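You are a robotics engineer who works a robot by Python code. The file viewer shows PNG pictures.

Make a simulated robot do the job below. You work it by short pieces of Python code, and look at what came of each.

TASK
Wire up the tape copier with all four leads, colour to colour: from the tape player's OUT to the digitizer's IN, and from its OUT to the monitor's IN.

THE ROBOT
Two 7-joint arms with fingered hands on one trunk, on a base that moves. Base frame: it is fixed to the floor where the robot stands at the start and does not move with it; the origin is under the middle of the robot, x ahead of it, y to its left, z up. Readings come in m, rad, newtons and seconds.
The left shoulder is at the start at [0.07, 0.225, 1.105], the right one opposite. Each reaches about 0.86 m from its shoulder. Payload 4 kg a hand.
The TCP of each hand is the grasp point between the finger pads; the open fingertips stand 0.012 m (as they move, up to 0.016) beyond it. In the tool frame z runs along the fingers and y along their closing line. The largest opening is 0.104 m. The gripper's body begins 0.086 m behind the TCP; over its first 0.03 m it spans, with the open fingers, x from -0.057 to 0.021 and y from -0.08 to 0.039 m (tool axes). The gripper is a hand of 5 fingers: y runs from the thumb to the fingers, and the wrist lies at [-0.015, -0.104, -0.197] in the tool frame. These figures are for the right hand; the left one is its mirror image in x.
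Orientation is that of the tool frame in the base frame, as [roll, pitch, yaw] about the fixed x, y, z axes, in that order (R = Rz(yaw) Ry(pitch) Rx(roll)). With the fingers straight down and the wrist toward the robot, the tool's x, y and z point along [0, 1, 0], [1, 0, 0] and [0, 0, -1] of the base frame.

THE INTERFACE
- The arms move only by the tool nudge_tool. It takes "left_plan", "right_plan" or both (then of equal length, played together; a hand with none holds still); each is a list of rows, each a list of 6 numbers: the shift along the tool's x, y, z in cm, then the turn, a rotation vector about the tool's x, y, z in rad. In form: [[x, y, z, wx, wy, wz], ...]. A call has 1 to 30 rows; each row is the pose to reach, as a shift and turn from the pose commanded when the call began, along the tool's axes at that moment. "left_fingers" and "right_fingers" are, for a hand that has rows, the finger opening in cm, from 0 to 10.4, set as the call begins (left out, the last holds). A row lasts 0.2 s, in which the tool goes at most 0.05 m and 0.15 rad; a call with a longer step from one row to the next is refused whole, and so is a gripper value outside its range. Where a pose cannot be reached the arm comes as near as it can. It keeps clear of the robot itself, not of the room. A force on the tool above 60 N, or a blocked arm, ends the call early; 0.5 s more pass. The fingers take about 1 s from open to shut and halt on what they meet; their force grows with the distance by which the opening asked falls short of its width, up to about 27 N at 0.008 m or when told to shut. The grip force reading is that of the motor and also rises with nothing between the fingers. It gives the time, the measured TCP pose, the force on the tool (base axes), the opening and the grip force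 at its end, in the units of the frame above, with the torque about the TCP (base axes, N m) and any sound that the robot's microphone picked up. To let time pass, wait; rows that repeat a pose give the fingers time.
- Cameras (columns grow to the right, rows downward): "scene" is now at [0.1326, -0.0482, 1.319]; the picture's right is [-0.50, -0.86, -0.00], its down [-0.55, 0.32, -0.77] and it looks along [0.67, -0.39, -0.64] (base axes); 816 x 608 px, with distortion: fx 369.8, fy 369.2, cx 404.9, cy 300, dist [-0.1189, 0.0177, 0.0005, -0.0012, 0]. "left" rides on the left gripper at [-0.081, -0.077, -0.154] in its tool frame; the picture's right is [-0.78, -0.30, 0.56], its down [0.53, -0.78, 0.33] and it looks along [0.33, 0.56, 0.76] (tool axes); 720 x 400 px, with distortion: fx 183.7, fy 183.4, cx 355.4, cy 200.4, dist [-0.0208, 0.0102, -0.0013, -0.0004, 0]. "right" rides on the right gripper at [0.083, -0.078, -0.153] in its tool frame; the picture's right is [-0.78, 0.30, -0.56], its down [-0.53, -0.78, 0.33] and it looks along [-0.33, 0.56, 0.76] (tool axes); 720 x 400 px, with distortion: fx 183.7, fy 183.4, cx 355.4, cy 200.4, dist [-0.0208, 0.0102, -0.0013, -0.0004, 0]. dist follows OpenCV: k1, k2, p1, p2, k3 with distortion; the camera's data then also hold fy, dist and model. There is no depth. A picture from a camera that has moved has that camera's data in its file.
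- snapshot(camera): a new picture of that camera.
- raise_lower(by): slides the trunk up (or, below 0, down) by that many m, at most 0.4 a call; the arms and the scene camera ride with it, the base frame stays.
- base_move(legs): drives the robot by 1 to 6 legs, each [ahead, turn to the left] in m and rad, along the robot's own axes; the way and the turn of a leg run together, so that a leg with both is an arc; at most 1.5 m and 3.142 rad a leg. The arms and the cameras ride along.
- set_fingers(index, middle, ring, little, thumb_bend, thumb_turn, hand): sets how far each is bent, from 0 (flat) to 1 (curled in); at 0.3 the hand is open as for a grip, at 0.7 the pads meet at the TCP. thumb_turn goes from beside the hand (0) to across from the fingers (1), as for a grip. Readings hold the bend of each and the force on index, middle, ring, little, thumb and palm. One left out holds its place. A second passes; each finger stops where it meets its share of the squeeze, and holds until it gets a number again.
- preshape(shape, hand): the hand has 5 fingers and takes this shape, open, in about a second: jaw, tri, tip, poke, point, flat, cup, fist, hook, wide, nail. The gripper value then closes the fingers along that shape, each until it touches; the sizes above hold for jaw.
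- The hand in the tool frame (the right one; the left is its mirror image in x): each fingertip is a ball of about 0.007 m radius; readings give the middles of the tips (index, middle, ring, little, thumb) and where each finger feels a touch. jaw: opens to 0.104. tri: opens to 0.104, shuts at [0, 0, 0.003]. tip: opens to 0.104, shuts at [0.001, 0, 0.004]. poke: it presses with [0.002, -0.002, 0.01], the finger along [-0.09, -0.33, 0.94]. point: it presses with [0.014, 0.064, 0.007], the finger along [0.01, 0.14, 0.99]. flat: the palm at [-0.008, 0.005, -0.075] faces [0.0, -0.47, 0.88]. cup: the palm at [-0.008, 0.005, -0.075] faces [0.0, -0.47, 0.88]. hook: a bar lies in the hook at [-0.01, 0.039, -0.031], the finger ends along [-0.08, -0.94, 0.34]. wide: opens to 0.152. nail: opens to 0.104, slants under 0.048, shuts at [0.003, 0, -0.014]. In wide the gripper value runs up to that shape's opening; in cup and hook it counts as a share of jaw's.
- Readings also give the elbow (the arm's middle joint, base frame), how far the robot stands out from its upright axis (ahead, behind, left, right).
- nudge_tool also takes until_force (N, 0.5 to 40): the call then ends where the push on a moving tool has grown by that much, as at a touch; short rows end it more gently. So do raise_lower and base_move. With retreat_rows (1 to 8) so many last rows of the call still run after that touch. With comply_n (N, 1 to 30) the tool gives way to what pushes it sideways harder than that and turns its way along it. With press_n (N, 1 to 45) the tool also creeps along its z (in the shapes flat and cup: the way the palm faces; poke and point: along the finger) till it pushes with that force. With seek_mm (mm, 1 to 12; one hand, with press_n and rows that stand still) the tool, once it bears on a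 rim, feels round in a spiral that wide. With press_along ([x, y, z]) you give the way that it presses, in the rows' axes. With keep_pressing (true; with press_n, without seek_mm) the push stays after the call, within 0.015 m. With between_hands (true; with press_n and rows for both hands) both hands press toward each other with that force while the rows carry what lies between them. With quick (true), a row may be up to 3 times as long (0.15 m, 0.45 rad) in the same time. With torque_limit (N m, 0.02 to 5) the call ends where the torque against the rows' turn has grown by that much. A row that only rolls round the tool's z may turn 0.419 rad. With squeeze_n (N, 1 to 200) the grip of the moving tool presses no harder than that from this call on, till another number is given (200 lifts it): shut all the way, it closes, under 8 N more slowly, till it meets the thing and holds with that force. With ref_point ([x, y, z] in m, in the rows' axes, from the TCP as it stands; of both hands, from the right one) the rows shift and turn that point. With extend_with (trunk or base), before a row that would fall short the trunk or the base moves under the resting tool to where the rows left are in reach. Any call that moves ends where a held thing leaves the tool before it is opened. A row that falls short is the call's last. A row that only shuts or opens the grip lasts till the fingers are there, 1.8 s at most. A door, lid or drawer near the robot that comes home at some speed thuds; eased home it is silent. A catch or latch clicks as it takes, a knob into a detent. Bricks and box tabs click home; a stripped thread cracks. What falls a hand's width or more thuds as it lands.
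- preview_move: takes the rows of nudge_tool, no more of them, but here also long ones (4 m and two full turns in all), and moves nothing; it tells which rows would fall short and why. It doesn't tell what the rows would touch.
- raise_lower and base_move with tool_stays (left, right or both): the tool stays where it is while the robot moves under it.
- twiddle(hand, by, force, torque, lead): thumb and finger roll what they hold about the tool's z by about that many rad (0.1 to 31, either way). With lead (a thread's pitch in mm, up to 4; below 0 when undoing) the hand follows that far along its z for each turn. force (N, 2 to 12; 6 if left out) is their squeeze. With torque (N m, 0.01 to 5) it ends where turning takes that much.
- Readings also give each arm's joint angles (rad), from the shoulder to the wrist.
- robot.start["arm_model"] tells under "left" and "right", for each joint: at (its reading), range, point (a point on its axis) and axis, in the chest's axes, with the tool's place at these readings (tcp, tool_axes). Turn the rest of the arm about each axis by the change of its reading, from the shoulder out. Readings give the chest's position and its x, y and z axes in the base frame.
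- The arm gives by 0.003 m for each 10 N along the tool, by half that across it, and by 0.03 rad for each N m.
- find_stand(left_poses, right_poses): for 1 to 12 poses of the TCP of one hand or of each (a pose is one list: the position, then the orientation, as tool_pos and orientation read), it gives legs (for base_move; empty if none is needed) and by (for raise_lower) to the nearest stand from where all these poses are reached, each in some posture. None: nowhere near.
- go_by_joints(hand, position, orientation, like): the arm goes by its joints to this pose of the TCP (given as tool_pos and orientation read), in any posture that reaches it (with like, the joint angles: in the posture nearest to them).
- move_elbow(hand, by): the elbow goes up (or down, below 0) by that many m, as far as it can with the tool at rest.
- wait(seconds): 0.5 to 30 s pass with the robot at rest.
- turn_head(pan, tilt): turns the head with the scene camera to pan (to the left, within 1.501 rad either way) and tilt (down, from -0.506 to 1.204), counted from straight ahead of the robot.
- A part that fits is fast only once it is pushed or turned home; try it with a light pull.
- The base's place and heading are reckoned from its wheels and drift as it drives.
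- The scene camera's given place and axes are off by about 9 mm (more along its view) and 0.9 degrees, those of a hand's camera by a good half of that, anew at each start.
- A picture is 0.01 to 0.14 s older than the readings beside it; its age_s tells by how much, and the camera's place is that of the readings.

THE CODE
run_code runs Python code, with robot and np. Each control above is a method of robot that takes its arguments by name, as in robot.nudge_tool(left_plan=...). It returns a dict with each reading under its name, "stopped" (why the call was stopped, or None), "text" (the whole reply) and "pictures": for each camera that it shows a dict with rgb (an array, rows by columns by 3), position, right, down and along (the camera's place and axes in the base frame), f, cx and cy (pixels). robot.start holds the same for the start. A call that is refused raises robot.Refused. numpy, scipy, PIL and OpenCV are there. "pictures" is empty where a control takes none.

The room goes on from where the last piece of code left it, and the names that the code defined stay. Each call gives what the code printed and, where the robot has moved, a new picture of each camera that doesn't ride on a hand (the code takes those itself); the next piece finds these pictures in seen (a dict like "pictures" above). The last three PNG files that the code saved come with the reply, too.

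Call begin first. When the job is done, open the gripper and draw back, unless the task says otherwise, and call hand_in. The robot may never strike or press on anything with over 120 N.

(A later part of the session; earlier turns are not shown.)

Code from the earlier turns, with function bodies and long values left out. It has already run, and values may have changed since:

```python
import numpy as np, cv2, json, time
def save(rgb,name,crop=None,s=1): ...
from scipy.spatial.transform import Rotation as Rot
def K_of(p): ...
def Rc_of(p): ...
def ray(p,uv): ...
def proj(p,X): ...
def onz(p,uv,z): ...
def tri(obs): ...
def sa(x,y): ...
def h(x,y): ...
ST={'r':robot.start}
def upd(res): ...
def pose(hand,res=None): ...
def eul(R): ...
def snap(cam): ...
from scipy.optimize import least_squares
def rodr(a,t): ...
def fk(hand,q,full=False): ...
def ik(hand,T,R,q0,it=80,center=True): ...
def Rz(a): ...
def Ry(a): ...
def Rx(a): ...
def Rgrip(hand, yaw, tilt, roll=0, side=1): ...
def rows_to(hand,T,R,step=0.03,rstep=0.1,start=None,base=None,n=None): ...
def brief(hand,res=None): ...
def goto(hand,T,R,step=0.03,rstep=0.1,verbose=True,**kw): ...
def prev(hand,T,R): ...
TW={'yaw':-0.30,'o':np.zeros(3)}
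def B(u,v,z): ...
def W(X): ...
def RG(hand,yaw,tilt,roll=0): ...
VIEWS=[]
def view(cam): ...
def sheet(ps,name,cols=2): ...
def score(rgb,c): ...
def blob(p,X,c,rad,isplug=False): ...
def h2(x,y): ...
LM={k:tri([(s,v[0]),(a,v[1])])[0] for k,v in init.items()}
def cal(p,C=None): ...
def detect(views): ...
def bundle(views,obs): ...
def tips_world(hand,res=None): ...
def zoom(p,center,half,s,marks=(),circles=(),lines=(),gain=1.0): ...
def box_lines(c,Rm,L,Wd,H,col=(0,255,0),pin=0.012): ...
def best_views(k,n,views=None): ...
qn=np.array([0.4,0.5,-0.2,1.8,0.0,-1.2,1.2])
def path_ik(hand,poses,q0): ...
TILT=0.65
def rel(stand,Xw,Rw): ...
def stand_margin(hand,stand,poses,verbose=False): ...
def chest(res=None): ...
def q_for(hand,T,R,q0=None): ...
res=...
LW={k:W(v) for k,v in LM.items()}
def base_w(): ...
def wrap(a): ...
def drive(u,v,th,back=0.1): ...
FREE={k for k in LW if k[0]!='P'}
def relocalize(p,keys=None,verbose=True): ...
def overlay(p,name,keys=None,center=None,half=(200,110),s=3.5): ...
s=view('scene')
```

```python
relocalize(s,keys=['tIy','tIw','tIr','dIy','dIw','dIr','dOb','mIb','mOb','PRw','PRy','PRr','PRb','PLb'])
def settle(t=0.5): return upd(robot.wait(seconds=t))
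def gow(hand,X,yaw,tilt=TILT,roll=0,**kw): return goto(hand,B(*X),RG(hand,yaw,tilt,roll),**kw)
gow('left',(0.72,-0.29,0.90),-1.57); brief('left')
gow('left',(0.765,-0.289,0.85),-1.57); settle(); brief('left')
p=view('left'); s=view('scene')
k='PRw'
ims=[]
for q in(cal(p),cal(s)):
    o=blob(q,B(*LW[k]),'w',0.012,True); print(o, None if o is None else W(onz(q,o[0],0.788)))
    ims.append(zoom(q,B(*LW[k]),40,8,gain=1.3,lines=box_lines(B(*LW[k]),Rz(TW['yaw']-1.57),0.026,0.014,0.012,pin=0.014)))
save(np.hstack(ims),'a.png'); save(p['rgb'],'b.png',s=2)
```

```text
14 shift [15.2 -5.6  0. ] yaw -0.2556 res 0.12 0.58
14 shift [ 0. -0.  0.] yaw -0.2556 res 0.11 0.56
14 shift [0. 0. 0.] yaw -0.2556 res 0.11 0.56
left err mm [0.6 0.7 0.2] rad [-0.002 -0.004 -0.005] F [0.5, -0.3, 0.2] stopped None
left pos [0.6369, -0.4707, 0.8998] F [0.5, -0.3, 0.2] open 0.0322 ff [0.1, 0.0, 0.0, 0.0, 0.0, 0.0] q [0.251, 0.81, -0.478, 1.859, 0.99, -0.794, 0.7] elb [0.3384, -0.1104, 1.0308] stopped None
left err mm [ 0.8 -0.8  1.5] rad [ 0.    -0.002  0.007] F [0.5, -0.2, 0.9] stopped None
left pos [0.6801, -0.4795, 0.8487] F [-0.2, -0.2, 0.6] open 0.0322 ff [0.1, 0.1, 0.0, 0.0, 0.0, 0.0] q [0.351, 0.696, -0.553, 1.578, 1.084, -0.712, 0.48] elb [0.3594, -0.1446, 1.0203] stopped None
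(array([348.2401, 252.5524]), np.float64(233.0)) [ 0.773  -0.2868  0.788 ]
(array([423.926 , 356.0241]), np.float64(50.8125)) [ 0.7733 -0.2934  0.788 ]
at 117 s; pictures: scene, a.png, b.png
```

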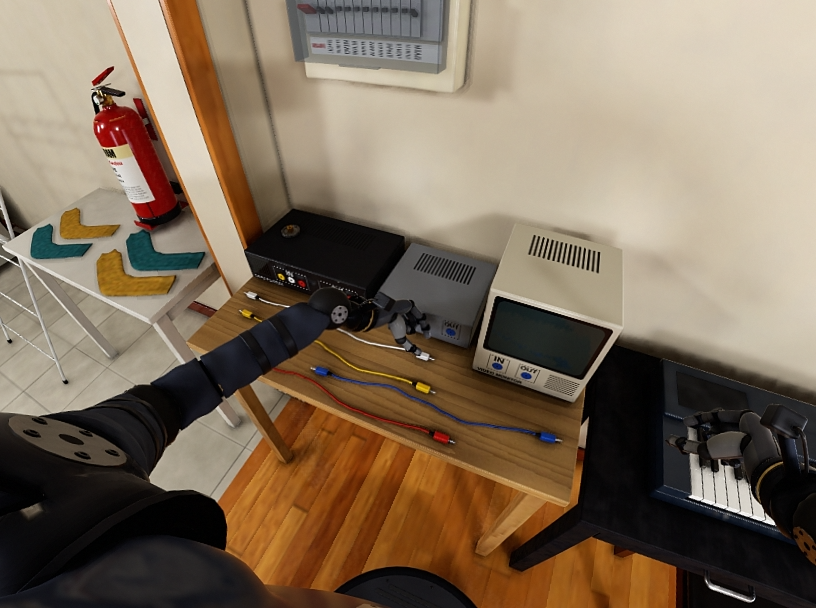

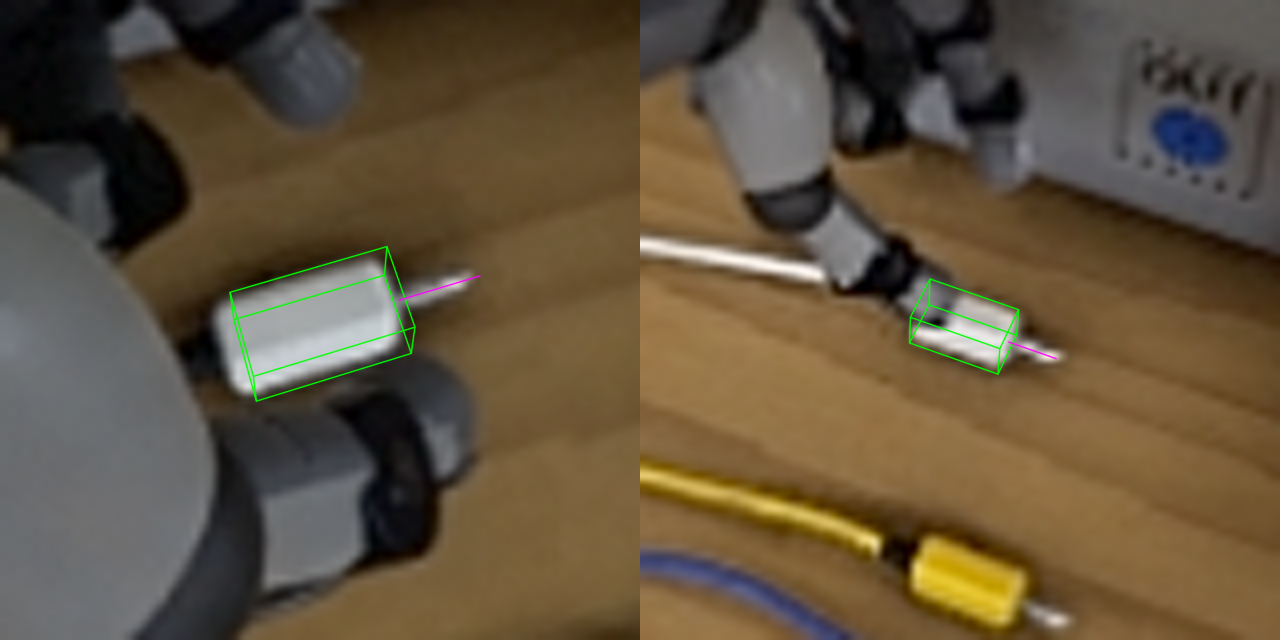

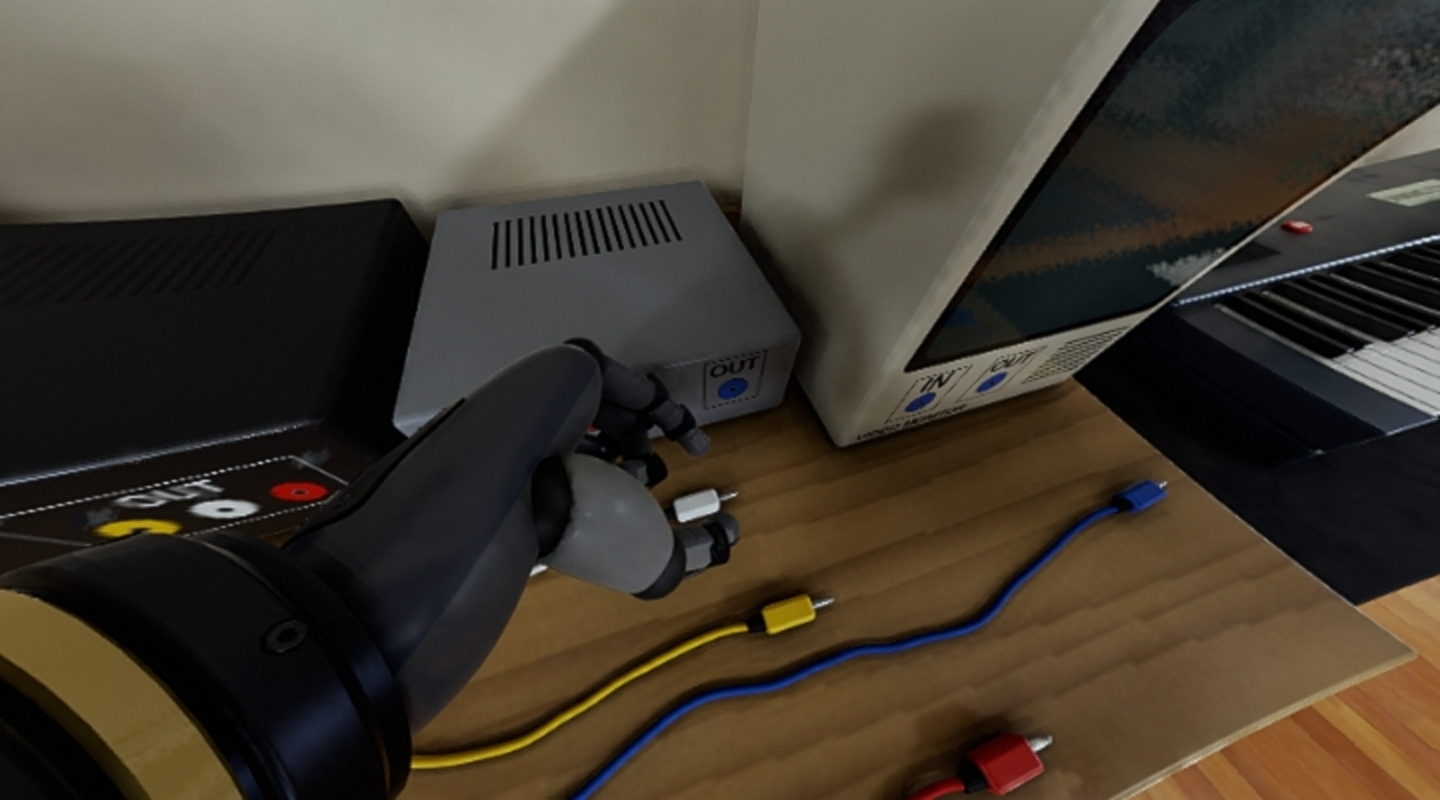

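```python
PP=np.array([0,0,0.0035])
def pinch_w(hand): t,R=pose(hand); return W(t+R@PP)
def gop(hand,X,yaw,tilt=TILT,roll=0,pt=None,**kw):
    R=RG(hand,yaw,tilt,roll); return goto(hand,B(*X)-R@(PP if pt is None else pt),R,**kw)
def shift(hand,dw,step=0.004,n=None,hold=0,**kw):
    t,R=pose(hand); d=100*R.T@(Rz(TW['yaw'])@np.array(dw,float))
    n=n or max(1,int(np.ceil(np.linalg.norm(dw)/step)))
    rows=[[float(v) for v in d*(i+1)/n]+[0,0,0] for i in range(n)]; rows+=[rows[-1]]*hold
    return upd(robot.nudge_tool(**{hand+'_plan':rows},**kw))
def fingers(hand,op,n=3,**kw): return upd(robot.nudge_tool(**{hand+'_plan':[[0]*6]*n,hand+'_fingers':op},**kw))
fingers('left',2.7)
gop('left',(0.766,-0.285,0.815),-1.57,roll=0.06,step=0.006,until_force=4); print(pinch_w('left'))
gop('left',(0.773,-0.285,0.803),-1.57,roll=0.06,step=0.004,until_force=3); settle(); print(pinch_w('left')); brief('left')
print(W(tips_world('left')))
p=view('left'); s=view('scene')
ims=[]
for q in(cal(p),cal(s)):
    ims.append(zoom(q,B(*LW[k]),55,6,gain=1.3,lines=box_lines(B(*LW[k]),Rz(TW['yaw']-1.57),0.026,0.014,0.012,pin=0.014)))
save(np.hstack(ims),'a.png')
```

```text
left err mm [-2.2 -1.6 -1.9] rad [-0.     0.001  0.001] F [0.2, 0.3, -0.6] stopped None
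[ 0.7678 -0.2829  0.8169]
left err mm [ 1.   2.4 -0.3] rad [-0.     0.001  0.001] F [0.3, 0.1, -0.7] stopped None
[ 0.7725 -0.2875  0.8031]
left pos [0.6893, -0.4788, 0.8059] F [0.3, -0.1, -0.1] open 0.0231 ff [0.1, 0.0, 0.0, 0.0, 0.0, 0.1] q [0.332, 0.641, -0.574, 1.435, 1.164, -0.571, 0.291] elb [0.356, -0.1581, 1.0071] stopped None
[[ 0.7918 -0.2884  0.8032]
 [ 0.7657 -0.2499  0.8383]
 [ 0.763  -0.2327  0.8343]
 [ 0.7622 -0.2204  0.8334]
 [ 0.752  -0.2868  0.8027]]
at 122 s; pictures: scene, a.png
```

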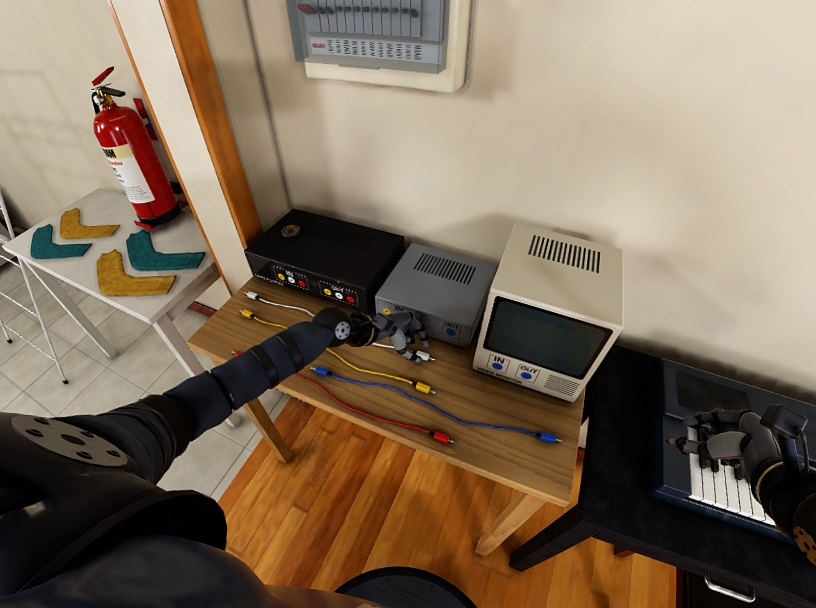

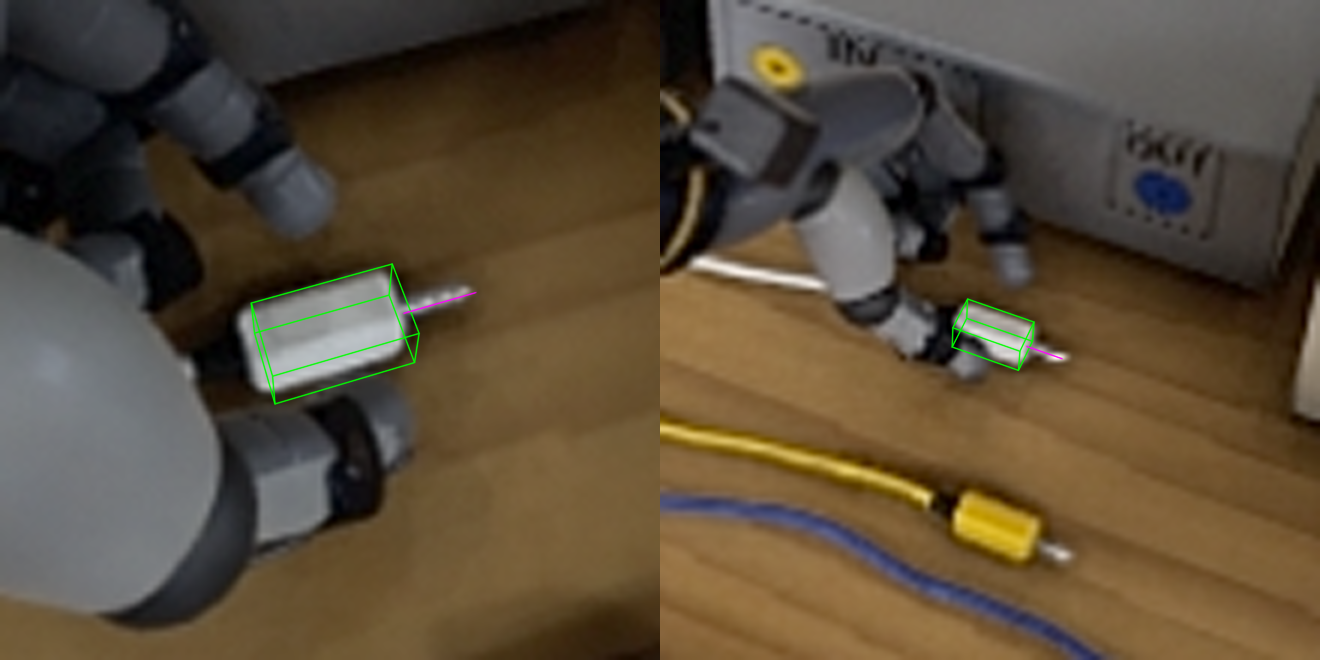

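```python
shift('left',(0.0015,0.002,0),hold=1)
res=shift('left',(0,0,-0.02),step=0.002,until_force=2.5); brief('left'); print(pinch_w('left'))
print(res['text'])
settle(); brief('left'); print(W(tips_world('left')))
p=view('left'); s=view('scene')
def pair(ps,X,half=55,s=6,**kw): return np.hstack([zoom(cal(p),X,half,s,gain=1.3,**kw) for p in ps])
save(pair([p,s],B(*LW[k]),lines=box_lines(B(*LW[k]),Rz(TW['yaw']-1.57),0.026,0.014,0.012,pin=0.014)),'a.png')
```

```text
left pos [0.6909, -0.4774, 0.7938] F [0.6, -0.9, 0.8] open 0.0241 ff [0.0, 0.1, 0.0, 0.0, 0.5, 0.0] q [0.335, 0.627, -0.581, 1.388, 1.204, -0.552, 0.232] elb [0.3573, -0.1625, 1.0028] stopped stopped in row 8 (left hand): the force on the tool changed by as much as was asked; the commanded pose now lies on the row's line, as far along as the tool got
[ 0.7737 -0.2858  0.791 ]
clock: 124.5
left_tool_pos: [0.6909, -0.4774, 0.7938]
left_orientation: [3.069, 0.648, 1.271]
left_contact_force: [0.6, -0.9, 0.8]
left_torque: [0.0, 0.02, 0.0]
left_opening: 0.0241
left_finger_force: 0.0
left_shape: tip
left_bend: [0.59, 0.93, 0.95, 0.96, 0.6, 1.0]
left_finger forces: [0.0, 0.1, 0.0, 0.0, 0.5, 0.0]
left_fingertips: [[0.0, 0.0193, 0.0049], [0.0085, -0.0046, -0.0476], [0.0245, -0.0076, -0.0549], [0.0348, -0.0084, -0.0617], [0.0001, -0.0205, 0.0024]]
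left_touch: [-, -, -, -, [0.0054, -0.0226, 0.0118]]
left_joint angles: [0.335, 0.627, -0.581, 1.388, 1.204, -0.552, 0.232]
left_elbow: [0.3573, -0.1625, 1.0028]
right_tool_pos: [0.4719, -0.8722, 0.9853]
right_orientation: [-3.139, -0.65, 0.749]
right_contact_force: [-0.5, 1.1, -0.2]
right_torque: [0.02, 0.01, 0.02]
right_opening: 0.0307
right_finger_force: 0.1
right_shape: tip
right_bend: [0.57, 0.93, 0.95, 0.96, 0.58, 1.0]
right_finger forces: [0.0, 0.0, 0.0, 0.0, 0.0, 0.0]
right_fingertips: [[0.0003, 0.0238, 0.0044], [-0.0081, -0.0036, -0.0468], [-0.0248, -0.0069, -0.0553], [-0.0375, -0.0081, -0.0622], [0.0001, -0.0241, 0.003]]
right_joint angles: [-0.14, 0.826, -0.049, 2.388, 0.442, -1.183, 1.445]
right_elbow: [0.0301, -0.985, 1.03]
left joints allow a turn about the tool's z of: [0.0, -2.618]
trunk travel left (down, up): [-0.751, 0.189]
robot x, y, heading: [0.0845, -0.5213, -0.253]
stands out: [0.621, 0.27, 0.488, 0.547]
chest position: [0.086, -0.5189, 1.2563]
chest axes: [[0.9699, -0.2434, 0.0], [0.2434, 0.9699, 0.0001], [0.0, -0.0001, 1.0]]
head pan, tilt: [0.398, 0.801]
stopped in row 8 (left hand): the force on the tool changed by as much as was asked; the commanded pose now lies on the row's line, as far along as the tool got
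left pos [0.6911, -0.4757, 0.7936] F [0.6, 0.6, 0.3] open 0.0244 ff [0.1, 0.0, 0.0, 0.0, 0.5, 0.1] q [0.332, 0.628, -0.579, 1.391, 1.199, -0.55, 0.237] elb [0.3556, -0.1624, 1.0027] stopped None
[[ 0.7928 -0.2849  0.7909]
 [ 0.7666 -0.2465  0.8261]
 [ 0.7638 -0.2293  0.822 ]
 [ 0.763  -0.217   0.8212]
 [ 0.7529 -0.2834  0.7904]]
at 125 s; pictures: scene, a.png
```

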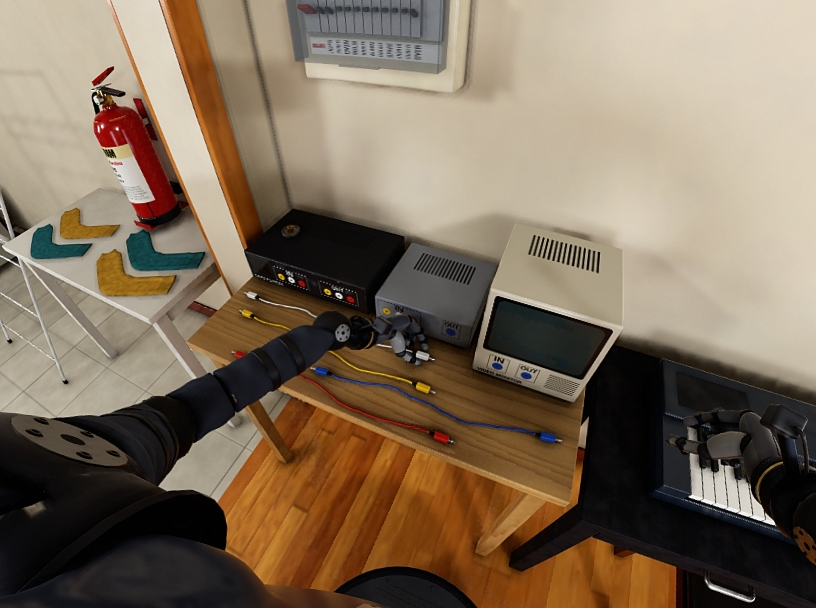

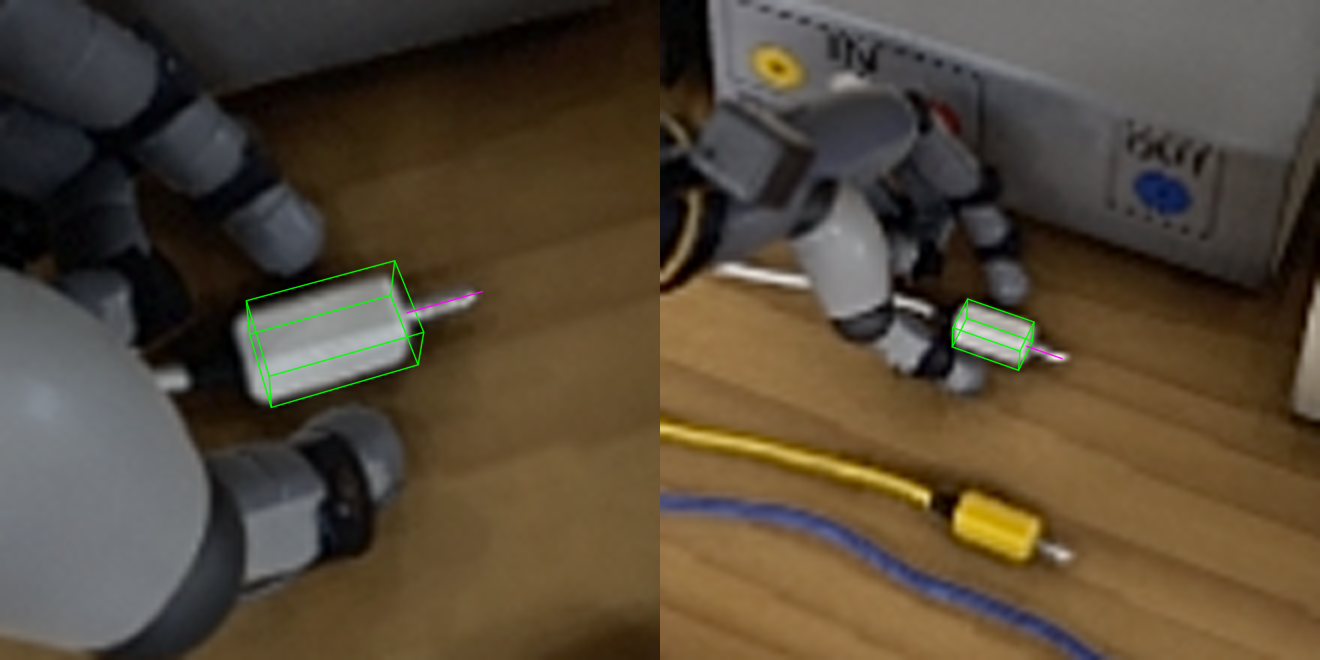

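```python
ZT=0.780
res=fingers('left',0,n=5,squeeze_n=14); 
def grip(hand,res=None):
    res=res or ST['r']
    print(hand,'open',res[hand+'_opening'],'gf',res[hand+'_finger_force'],'ff',res[hand+'_finger forces'],'tips',res[hand+'_fingertips'][0],res[hand+'_fingertips'][4],'touch',res.get(hand+'_touch'),'F',res[hand+'_contact_force'],'stopped',res['stopped'])
grip('left'); settle(); grip('left')
p=view('left'); s=view('scene')
save(pair([p,s],B(*LW[k]),lines=box_lines(B(*LW[k]),Rz(TW['yaw']-1.57),0.026,0.014,0.014,pin=0.014)),'a.png')
```

```text
left open 0.0072 gf 14.1 ff [13.9, 0.1, 0.0, 0.0, 14.0, 0.0] tips [-0.0014, 0.0083, 0.0035] [-0.0003, -0.0127, 0.0028] touch [[-0.0003, 0.004, 0.0045], None, None, None, [-0.0004, -0.0086, 0.0035]] F [-0.5, -0.1, -0.8] stopped None
left open 0.0059 gf 13.9 ff [13.6, 0.1, 0.0, 0.0, 13.5, 0.0] tips [-0.0008, 0.009, 0.0044] [-0.0003, -0.0127, 0.0028] touch [[-0.0013, 0.005, 0.0034], None, None, None, [-0.0003, -0.0082, 0.003]] F [-0.1, -1.0, -0.3] stopped None
at 127 s; pictures: scene, a.png
```

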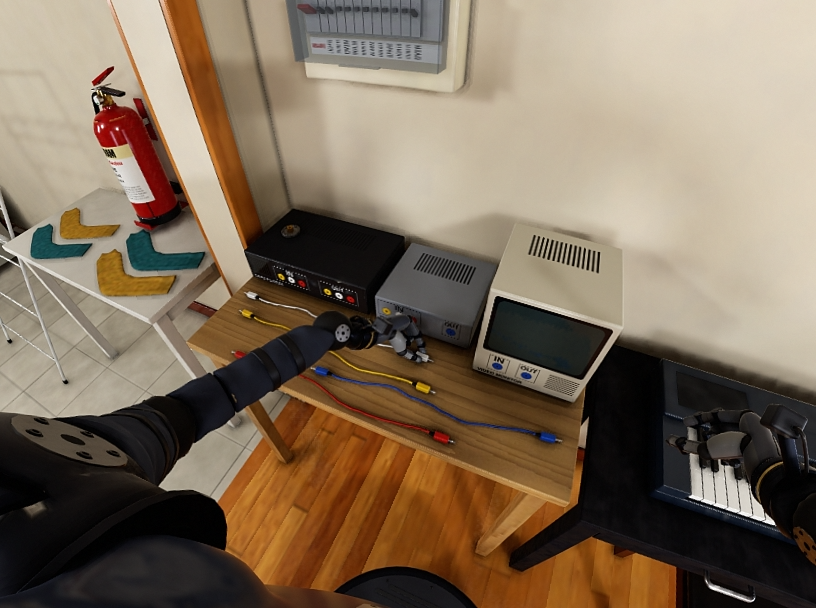

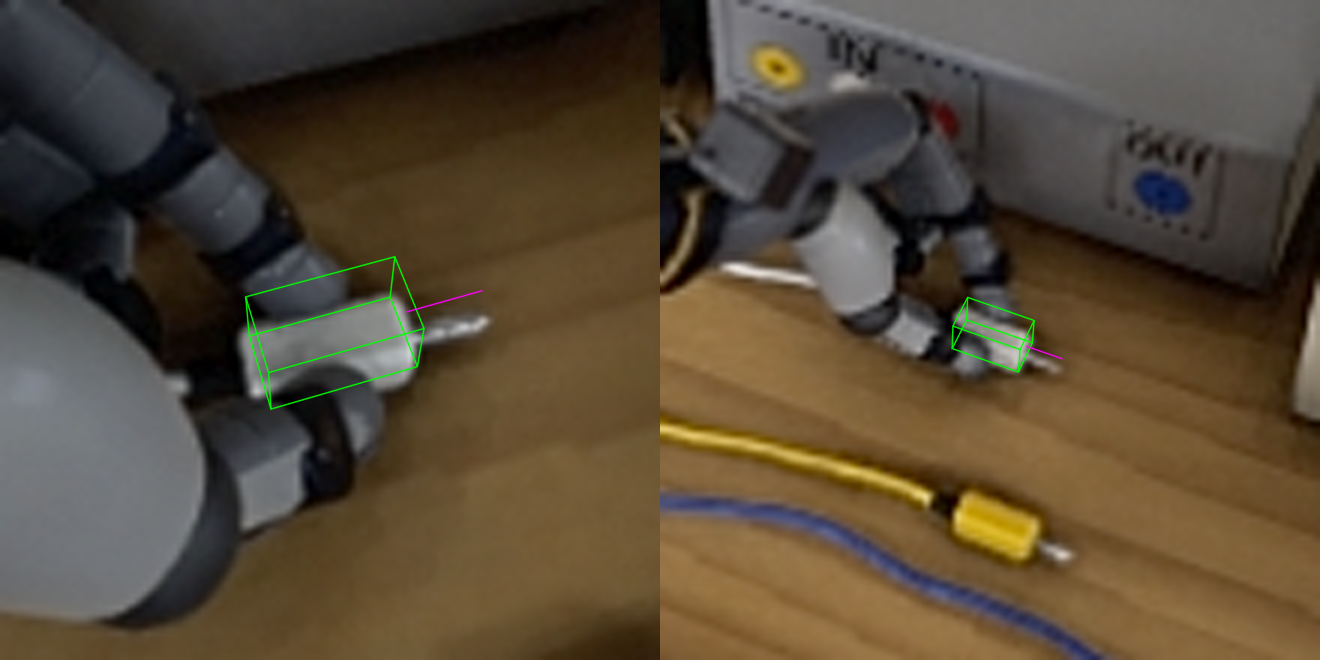

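```python
shift('left',(-0.005,0,0.04),step=0.008); settle(); grip('left')
p1=view('left')
gop('left',(0.755,-0.25,0.835),-0.8,step=0.01,rstep=0.08); grip('left'); brief('left')
gop('left',(0.775,-0.2075,0.8265),0,step=0.01,rstep=0.08); settle(); grip('left'); brief('left')
p=view('left'); s=view('scene')
a=np.hstack([zoom(cal(p1),p1['tool'][0],55,6,gain=1.3),zoom(cal(p),p['tool'][0],55,6,gain=1.3)])
save(a,'a.png'); save(p['rgb'],'b.png',s=2); save(zoom(cal(s),pose('left')[0],(110,70),6,gain=1.3),'c.png')
```

```text
left open 0.0058 gf 13.7 ff [13.3, 0.1, 0.0, 0.0, 13.3, 0.1] tips [-0.0008, 0.009, 0.0044] [0.0001, -0.0144, 0.0031] touch [[-0.0006, 0.0039, 0.0042], None, None, None, [0.0004, -0.0086, 0.0033]] F [-0.8, 0.2, -0.4] stopped None
left err mm [-2.2  1.6 -0.1] rad [ 0.009 -0.002 -0.004] F [0.5, 0.2, 0.3] stopped None
left open 0.0058 gf 13.5 ff [13.1, 0.0, 0.0, 0.0, 13.0, 0.0] tips [-0.0008, 0.009, 0.0044] [-0.0015, -0.0142, 0.0034] touch [[-0.0022, 0.0037, 0.0032], None, None, None, [-0.0023, -0.0078, 0.0032]] F [0.5, 0.2, 0.3] stopped None
left pos [0.6827, -0.4399, 0.8379] F [0.5, 0.2, 0.3] open 0.0058 ff [13.1, 0.0, 0.0, 0.0, 13.0, 0.0] q [0.009, 0.258, -0.155, 1.834, -0.016, -0.956, 1.271] elb [0.2509, -0.2427, 0.9353] stopped None
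left err mm [1.7 0.8 0.6] rad [-0.006  0.001  0.002] F [-0.5, -0.3, -0.2] stopped None
left open 0.0058 gf 14.2 ff [13.3, 0.0, 0.0, 0.1, 13.3, 0.1] tips [-0.001, 0.0091, 0.0043] [-0.0008, -0.0134, 0.0026] touch [[-0.0015, 0.0047, 0.0045], None, None, None, [-0.0009, -0.0073, 0.0023]] F [0.4, -0.7, 0.3] stopped None
left pos [0.7079, -0.4044, 0.8285] F [0.4, -0.7, 0.3] open 0.0058 ff [13.3, 0.0, 0.0, 0.1, 13.3, 0.1] q [0.222, 0.19, -0.41, 1.618, -0.583, -1.48, 2.162] elb [0.3093, -0.2855, 0.9403] stopped None
at 135 s; pictures: scene, a.png, b.png, c.png
```

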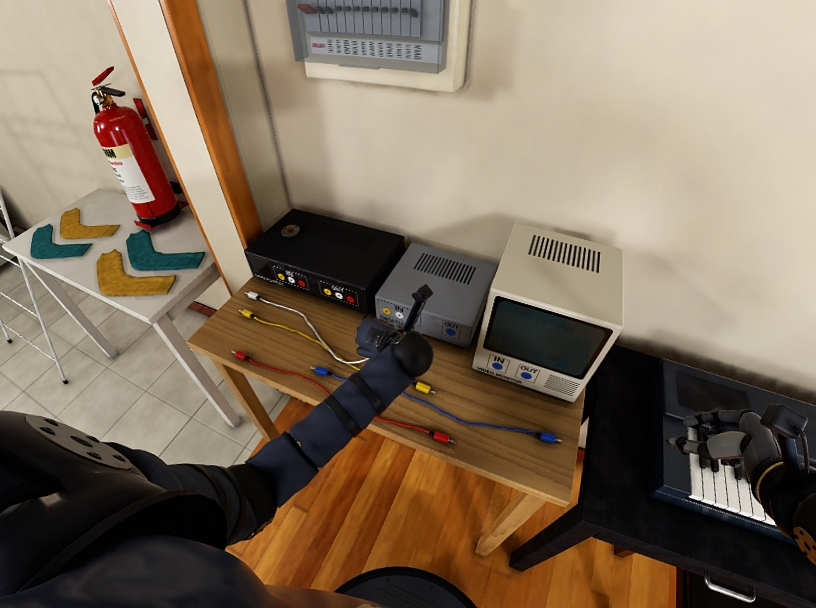

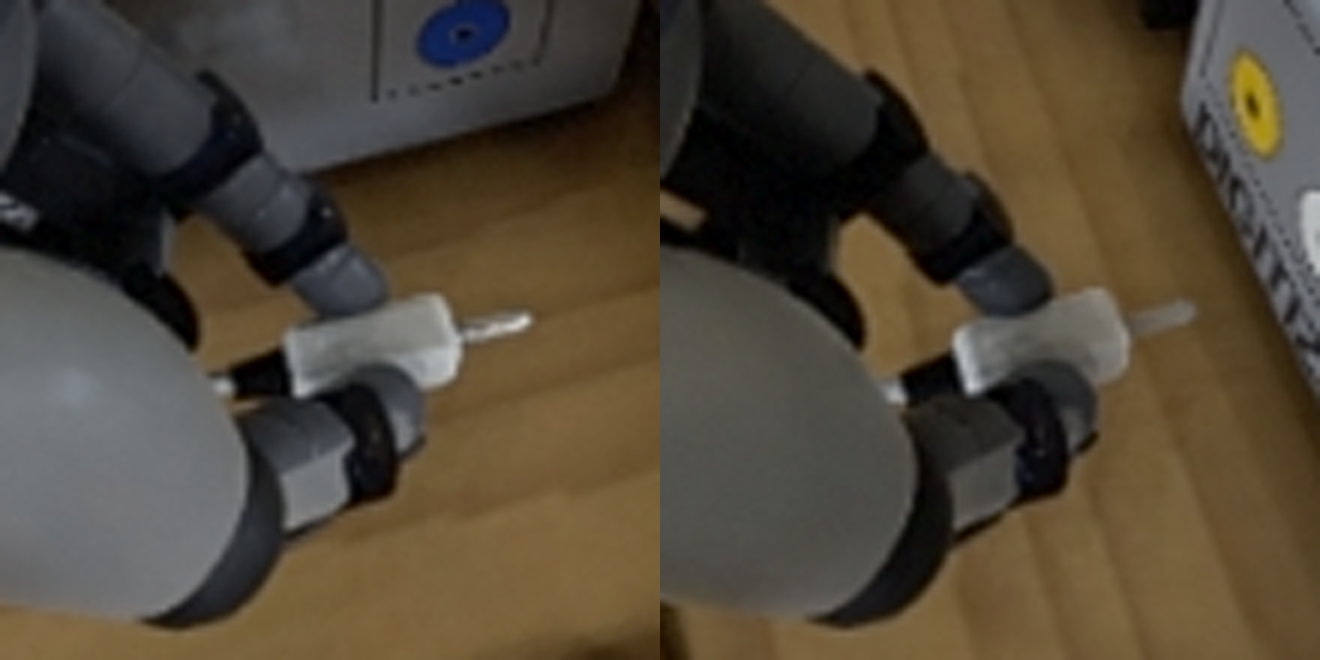

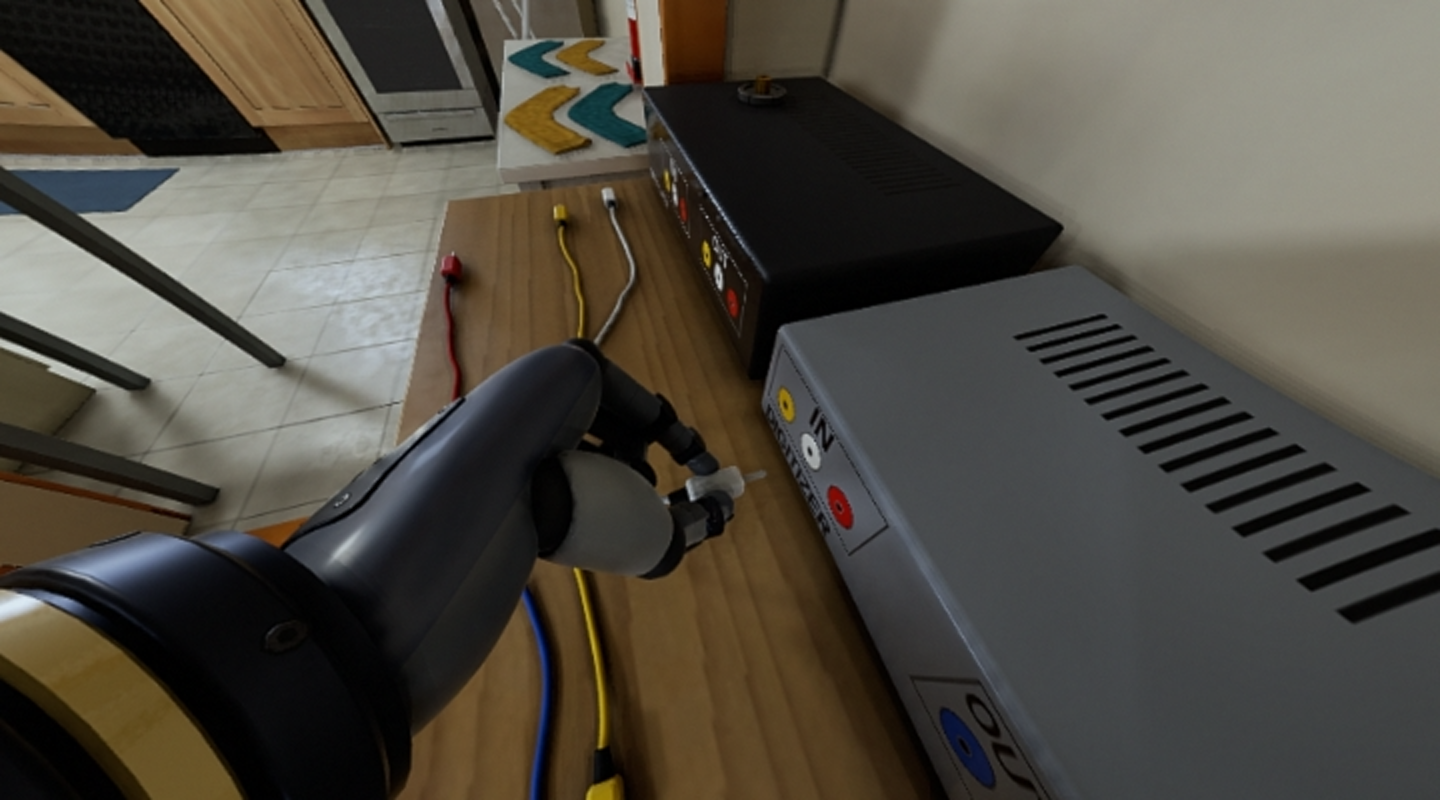

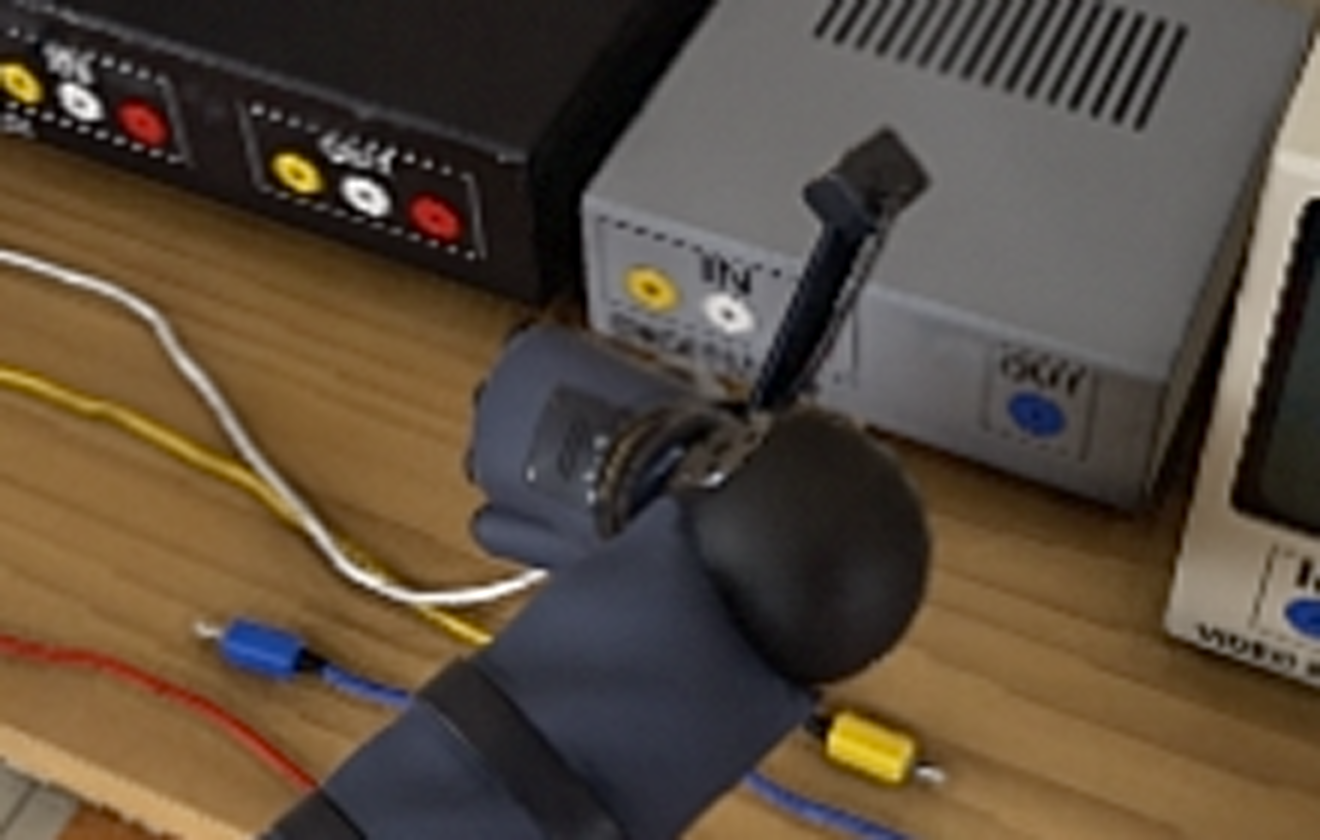

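```python
SPH=np.array([[0,.02,.004,.01],[0,-.02,.003,.011],[.008,.042,-.03,.012],[0,-.038,-.02,.012],[.003,-.035,-.055,.018],[.01,.04,-.075,.016],[-.02,.04,-.075,.016],[-.045,.035,-.075,.016],
 [-.01,.02,-.042,.013],[-.028,.018,-.045,.013],[-.043,.015,-.052,.013],[-.015,0,-.095,.04],[-.015,-.05,-.125,.042],[-.015,-.075,-.16,.04],[-.015,-.104,-.197,.055],[.09,-.085,-.163,.032],[.05,-.08,-.16,.015]])
def spheres(hand,Tw,Rw,elbow=None):
    S=SPH.copy()
    if hand=='left': S[:,0]*=-1
    C=Tw+S[:,:3]@Rw.T; r=S[:,3]
    if elbow is not None:
        f=np.linspace(0.15,1,7)[:,None]; C=np.vstack([C,C[14]*(1-f)+elbow*f]); r=np.r_[r,[0.052]*7]
    return C,r
BOX=[((0.585,-0.625,0),(1.05,0.235,0.780)),((0.832,-0.125,0.78),(1.05,0.235,0.878)),((0.832,-0.375,0.78),(1.05,-0.145,0.868)),((0.785,-0.615,0.78),(1.05,-0.395,1.035)),((0.86,0.24,0),(1.1,0.40,2)),((0.58,-1.9,0),(1.05,-0.68,0.88)),((0.97,-2,0),(1.2,2,2))]
def clear_env(C,r):
    return min((np.linalg.norm(np.maximum(np.maximum(np.array(a)-C,C-np.array(b)),0),axis=1)-r).min() for a,b in BOX)
def clear_pair(A,Bb): return (np.linalg.norm(A[0][:,None]-Bb[0][None],axis=2)-A[1][:,None]-Bb[1][None]).min()
def pose_w(hand): t,R=pose(hand); return W(t),Rz(-TW['yaw'])@R
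def seg_clear(a,b,Sp):
    d=b-a; t=np.clip((Sp[0]-a)@d/(d@d),0,1); return (np.linalg.norm(a+t[:,None]*d-Sp[0],axis=1)-Sp[1]).min()
CAMT={}
for hd in('left','right'):
    p_=[v for v in VIEWS if v['cam']==hd][-1]; q=cal(p_); t,R=p_['tool']; CAMT[hd]=(R.T@(q['position']-t),R.T@Rc_of(q),p_)
    print(hd,CAMT[hd][0])
def fakecam(hand,T,R):
    c,Rc,p_=CAMT[hand]; q=dict(p_); q['position']=T+R@c; q['right'],q['down'],q['along']=(R@Rc).T; return q
def find_view(hand,target,others,seed=0,N=6000,mine=0.025,minp=0.04):
    rng=np.random.default_rng(seed); sg=1 if hand=='right' else -1; out=[]; c,Rc=chest()
    for i in range(N):
        yaw=sg*rng.uniform(-0.2,2.0); tilt=rng.uniform(-0.3,1.4); roll=sg*rng.uniform(-0.3,1.7)
        R=Rgrip(hand,yaw,tilt,roll)
        cp=target+np.array([rng.uniform(-0.2,0.0),-sg*rng.uniform(0.1,0.35),rng.uniform(0.02,0.17)])
        T=cp-R@CAMT[hand][0]; Sp=spheres(hand,T,R)
        if clear_env(*Sp)<mine or min(clear_pair(Sp,o) for o in others)<minp: continue
        q=fakecam(hand,T,R)
        if (target-cp)@q['along']<0.03: continue
        uv=proj(q,[target,target+[0,0,.001],target-[0.04,0,0]])
        if not(np.all(uv[:,0]>30) and np.all(uv[:,0]<690) and np.all(uv[:,1]>25) and np.all(uv[:,1]<375)): continue
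        own=(Sp[0][:15],Sp[1][:15])
        if min(seg_clear(cp,target,own),seg_clear(cp,target-[0.04,0,0],own))<0.012 or seg_clear(cp,target-[0.012,0,0],others[0])<0.0: continue
        if clear_env(cp+np.linspace(0,0.8,12)[:,None]*(target-cp),0*np.zeros(12))<0.003: continue
        out.append((np.linalg.norm(uv[1]-uv[0]),T,yaw,tilt,roll,cp,uv[0]))
    out.sort(key=lambda o:-o[0]); good=[]
    for o in out[:40]:
        R=Rgrip(hand,*o[2:5]); q,err,mg=q_for(hand,B(*o[1]),Rz(TW['yaw'])@R)
        if err>1e-3 or mg<0.15: continue
        el=W(c+Rc@fk(hand,q,True)[2][3]); Sp=spheres(hand,o[1],R,el)
        if clear_env(*Sp)<mine or min(clear_pair(Sp,x) for x in others)<minp: continue
        good.append(o); print('px/mm %.2f'%o[0],'T',o[1].round(3),'ytr',np.round(o[2:5],2),'cam',o[5].round(3),'uv',o[6].round(0),'mg %.2f'%mg,q.round(2))
        if len(good)>=6: break
    return good
Lnow=spheres('left',*pose_w('left'),W(ST['r']['left_elbow']))
Tl,Rl=pose_w('left'); Lin=spheres('left',Tl+[0.045,0,0],Rl,W(ST['r']['left_elbow']))
g=find_view('right',np.array([0.815,-0.2075,0.8235]),[Lnow,Lin],N=20000)
```

```text
left [-0.0857 -0.0705 -0.1468]
right [ 0.0733 -0.0819 -0.1609]
px/mm 1.83 T [ 0.517 -0.388  0.847] ytr [0.9  0.64 1.39] cam [ 0.615 -0.514  0.96 ] uv [41. 47.] mg 0.62 [ 0.13  0.34 -0.78  1.89  0.95 -1.24  2.05]
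px/mm 1.81 T [ 0.605 -0.469  0.842] ytr [0.8  0.31 1.12] cam [ 0.707 -0.539  0.992] uv [ 46. 111.] mg 0.78 [ 0.68  0.56 -1.14  1.71  1.23 -1.22  1.95]
px/mm 1.46 T [ 0.563 -0.423  0.858] ytr [1.43 1.   1.46] cam [ 0.687 -0.537  0.956] uv [75. 48.] mg 0.84 [ 0.5   0.51 -1.02  1.67  1.48 -1.12  1.8 ]
px/mm 1.37 T [ 0.571 -0.436  0.873] ytr [0.76 0.3  1.64] cam [ 0.711 -0.553  0.942] uv [55. 48.] mg 0.80 [ 0.54  0.51 -1.01  1.56  1.71 -1.21  1.73]
px/mm 1.26 T [ 0.552 -0.425  0.888] ytr [0.53 0.14 1.54] cam [ 0.679 -0.545  0.975] uv [74. 51.] mg 0.74 [ 0.51  0.56 -1.03  1.78  1.52 -1.13  1.97]
px/mm 1.14 T [ 0.525 -0.406  0.915] ytr [1.53 1.24 1.62] cam [ 0.645 -0.539  0.991] uv [76. 37.] mg 0.58 [ 0.37  0.52 -0.91  1.93  1.39 -1.16  2.18]
at 135 s; pictures: none, as the robot has not moved
```

```python
def path_clear(hand,T,R,n=12):
    t0,R0=pose_w(hand); rv=Rot.from_matrix(R0.T@R).as_rotvec(); oh='left' if hand=='right' else 'right'
    O=spheres(oh,*pose_w(oh),W(ST['r'][oh+'_elbow'])); e=[];pp=[]
    for s_ in np.linspace(0,1,n):
        Sp=spheres(hand,t0+(np.array(T)-t0)*s_,R0@Rot.from_rotvec(rv*s_).as_matrix()); e.append(clear_env(*Sp)); pp.append(clear_pair(Sp,O))
    return round(min(e),3),round(min(pp),3)
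def safe_gow(hand,X,yaw,tilt=TILT,roll=0,mine=0.015,minp=0.025,**kw):
    c=path_clear(hand,X,Rgrip(hand,yaw,tilt,roll)); print('clear',c)
    assert c[0]>=mine and c[1]>=minp
    return gow(hand,X,yaw,tilt,roll,**kw)
safe_gow('right',(0.575,-0.43,0.873),0.76,0.3,1.55,step=0.02,rstep=0.08); settle(); brief('right')
r_=view('right'); p=view('left')
save(r_['rgb'],'b.png',s=2)
save(np.hstack([zoom(cal(q),pose('left')[0]+B(0.02,0,0)-B(0,0,0),(45,45),8,gain=1.3) for q in(p,r_)]),'a.png')
```

```text
clear (np.float64(0.026), np.float64(0.09))
right err mm [0.8 2.7 1. ] rad [ 0.002 -0.003  0.002] F [0.1, 0.3, 0.4] stopped None
right pos [0.4613, -0.5715, 0.8715] F [0.1, -0.1, 0.4] open 0.0307 ff [0.0, 0.1, 0.1, 0.0, 0.0, 0.1] q [0.278, 0.223, -0.515, 1.6, 1.232, -1.616, 1.737] elb [0.1854, -0.8422, 0.947] stopped None
at 140 s; pictures: scene, b.png, a.png
```

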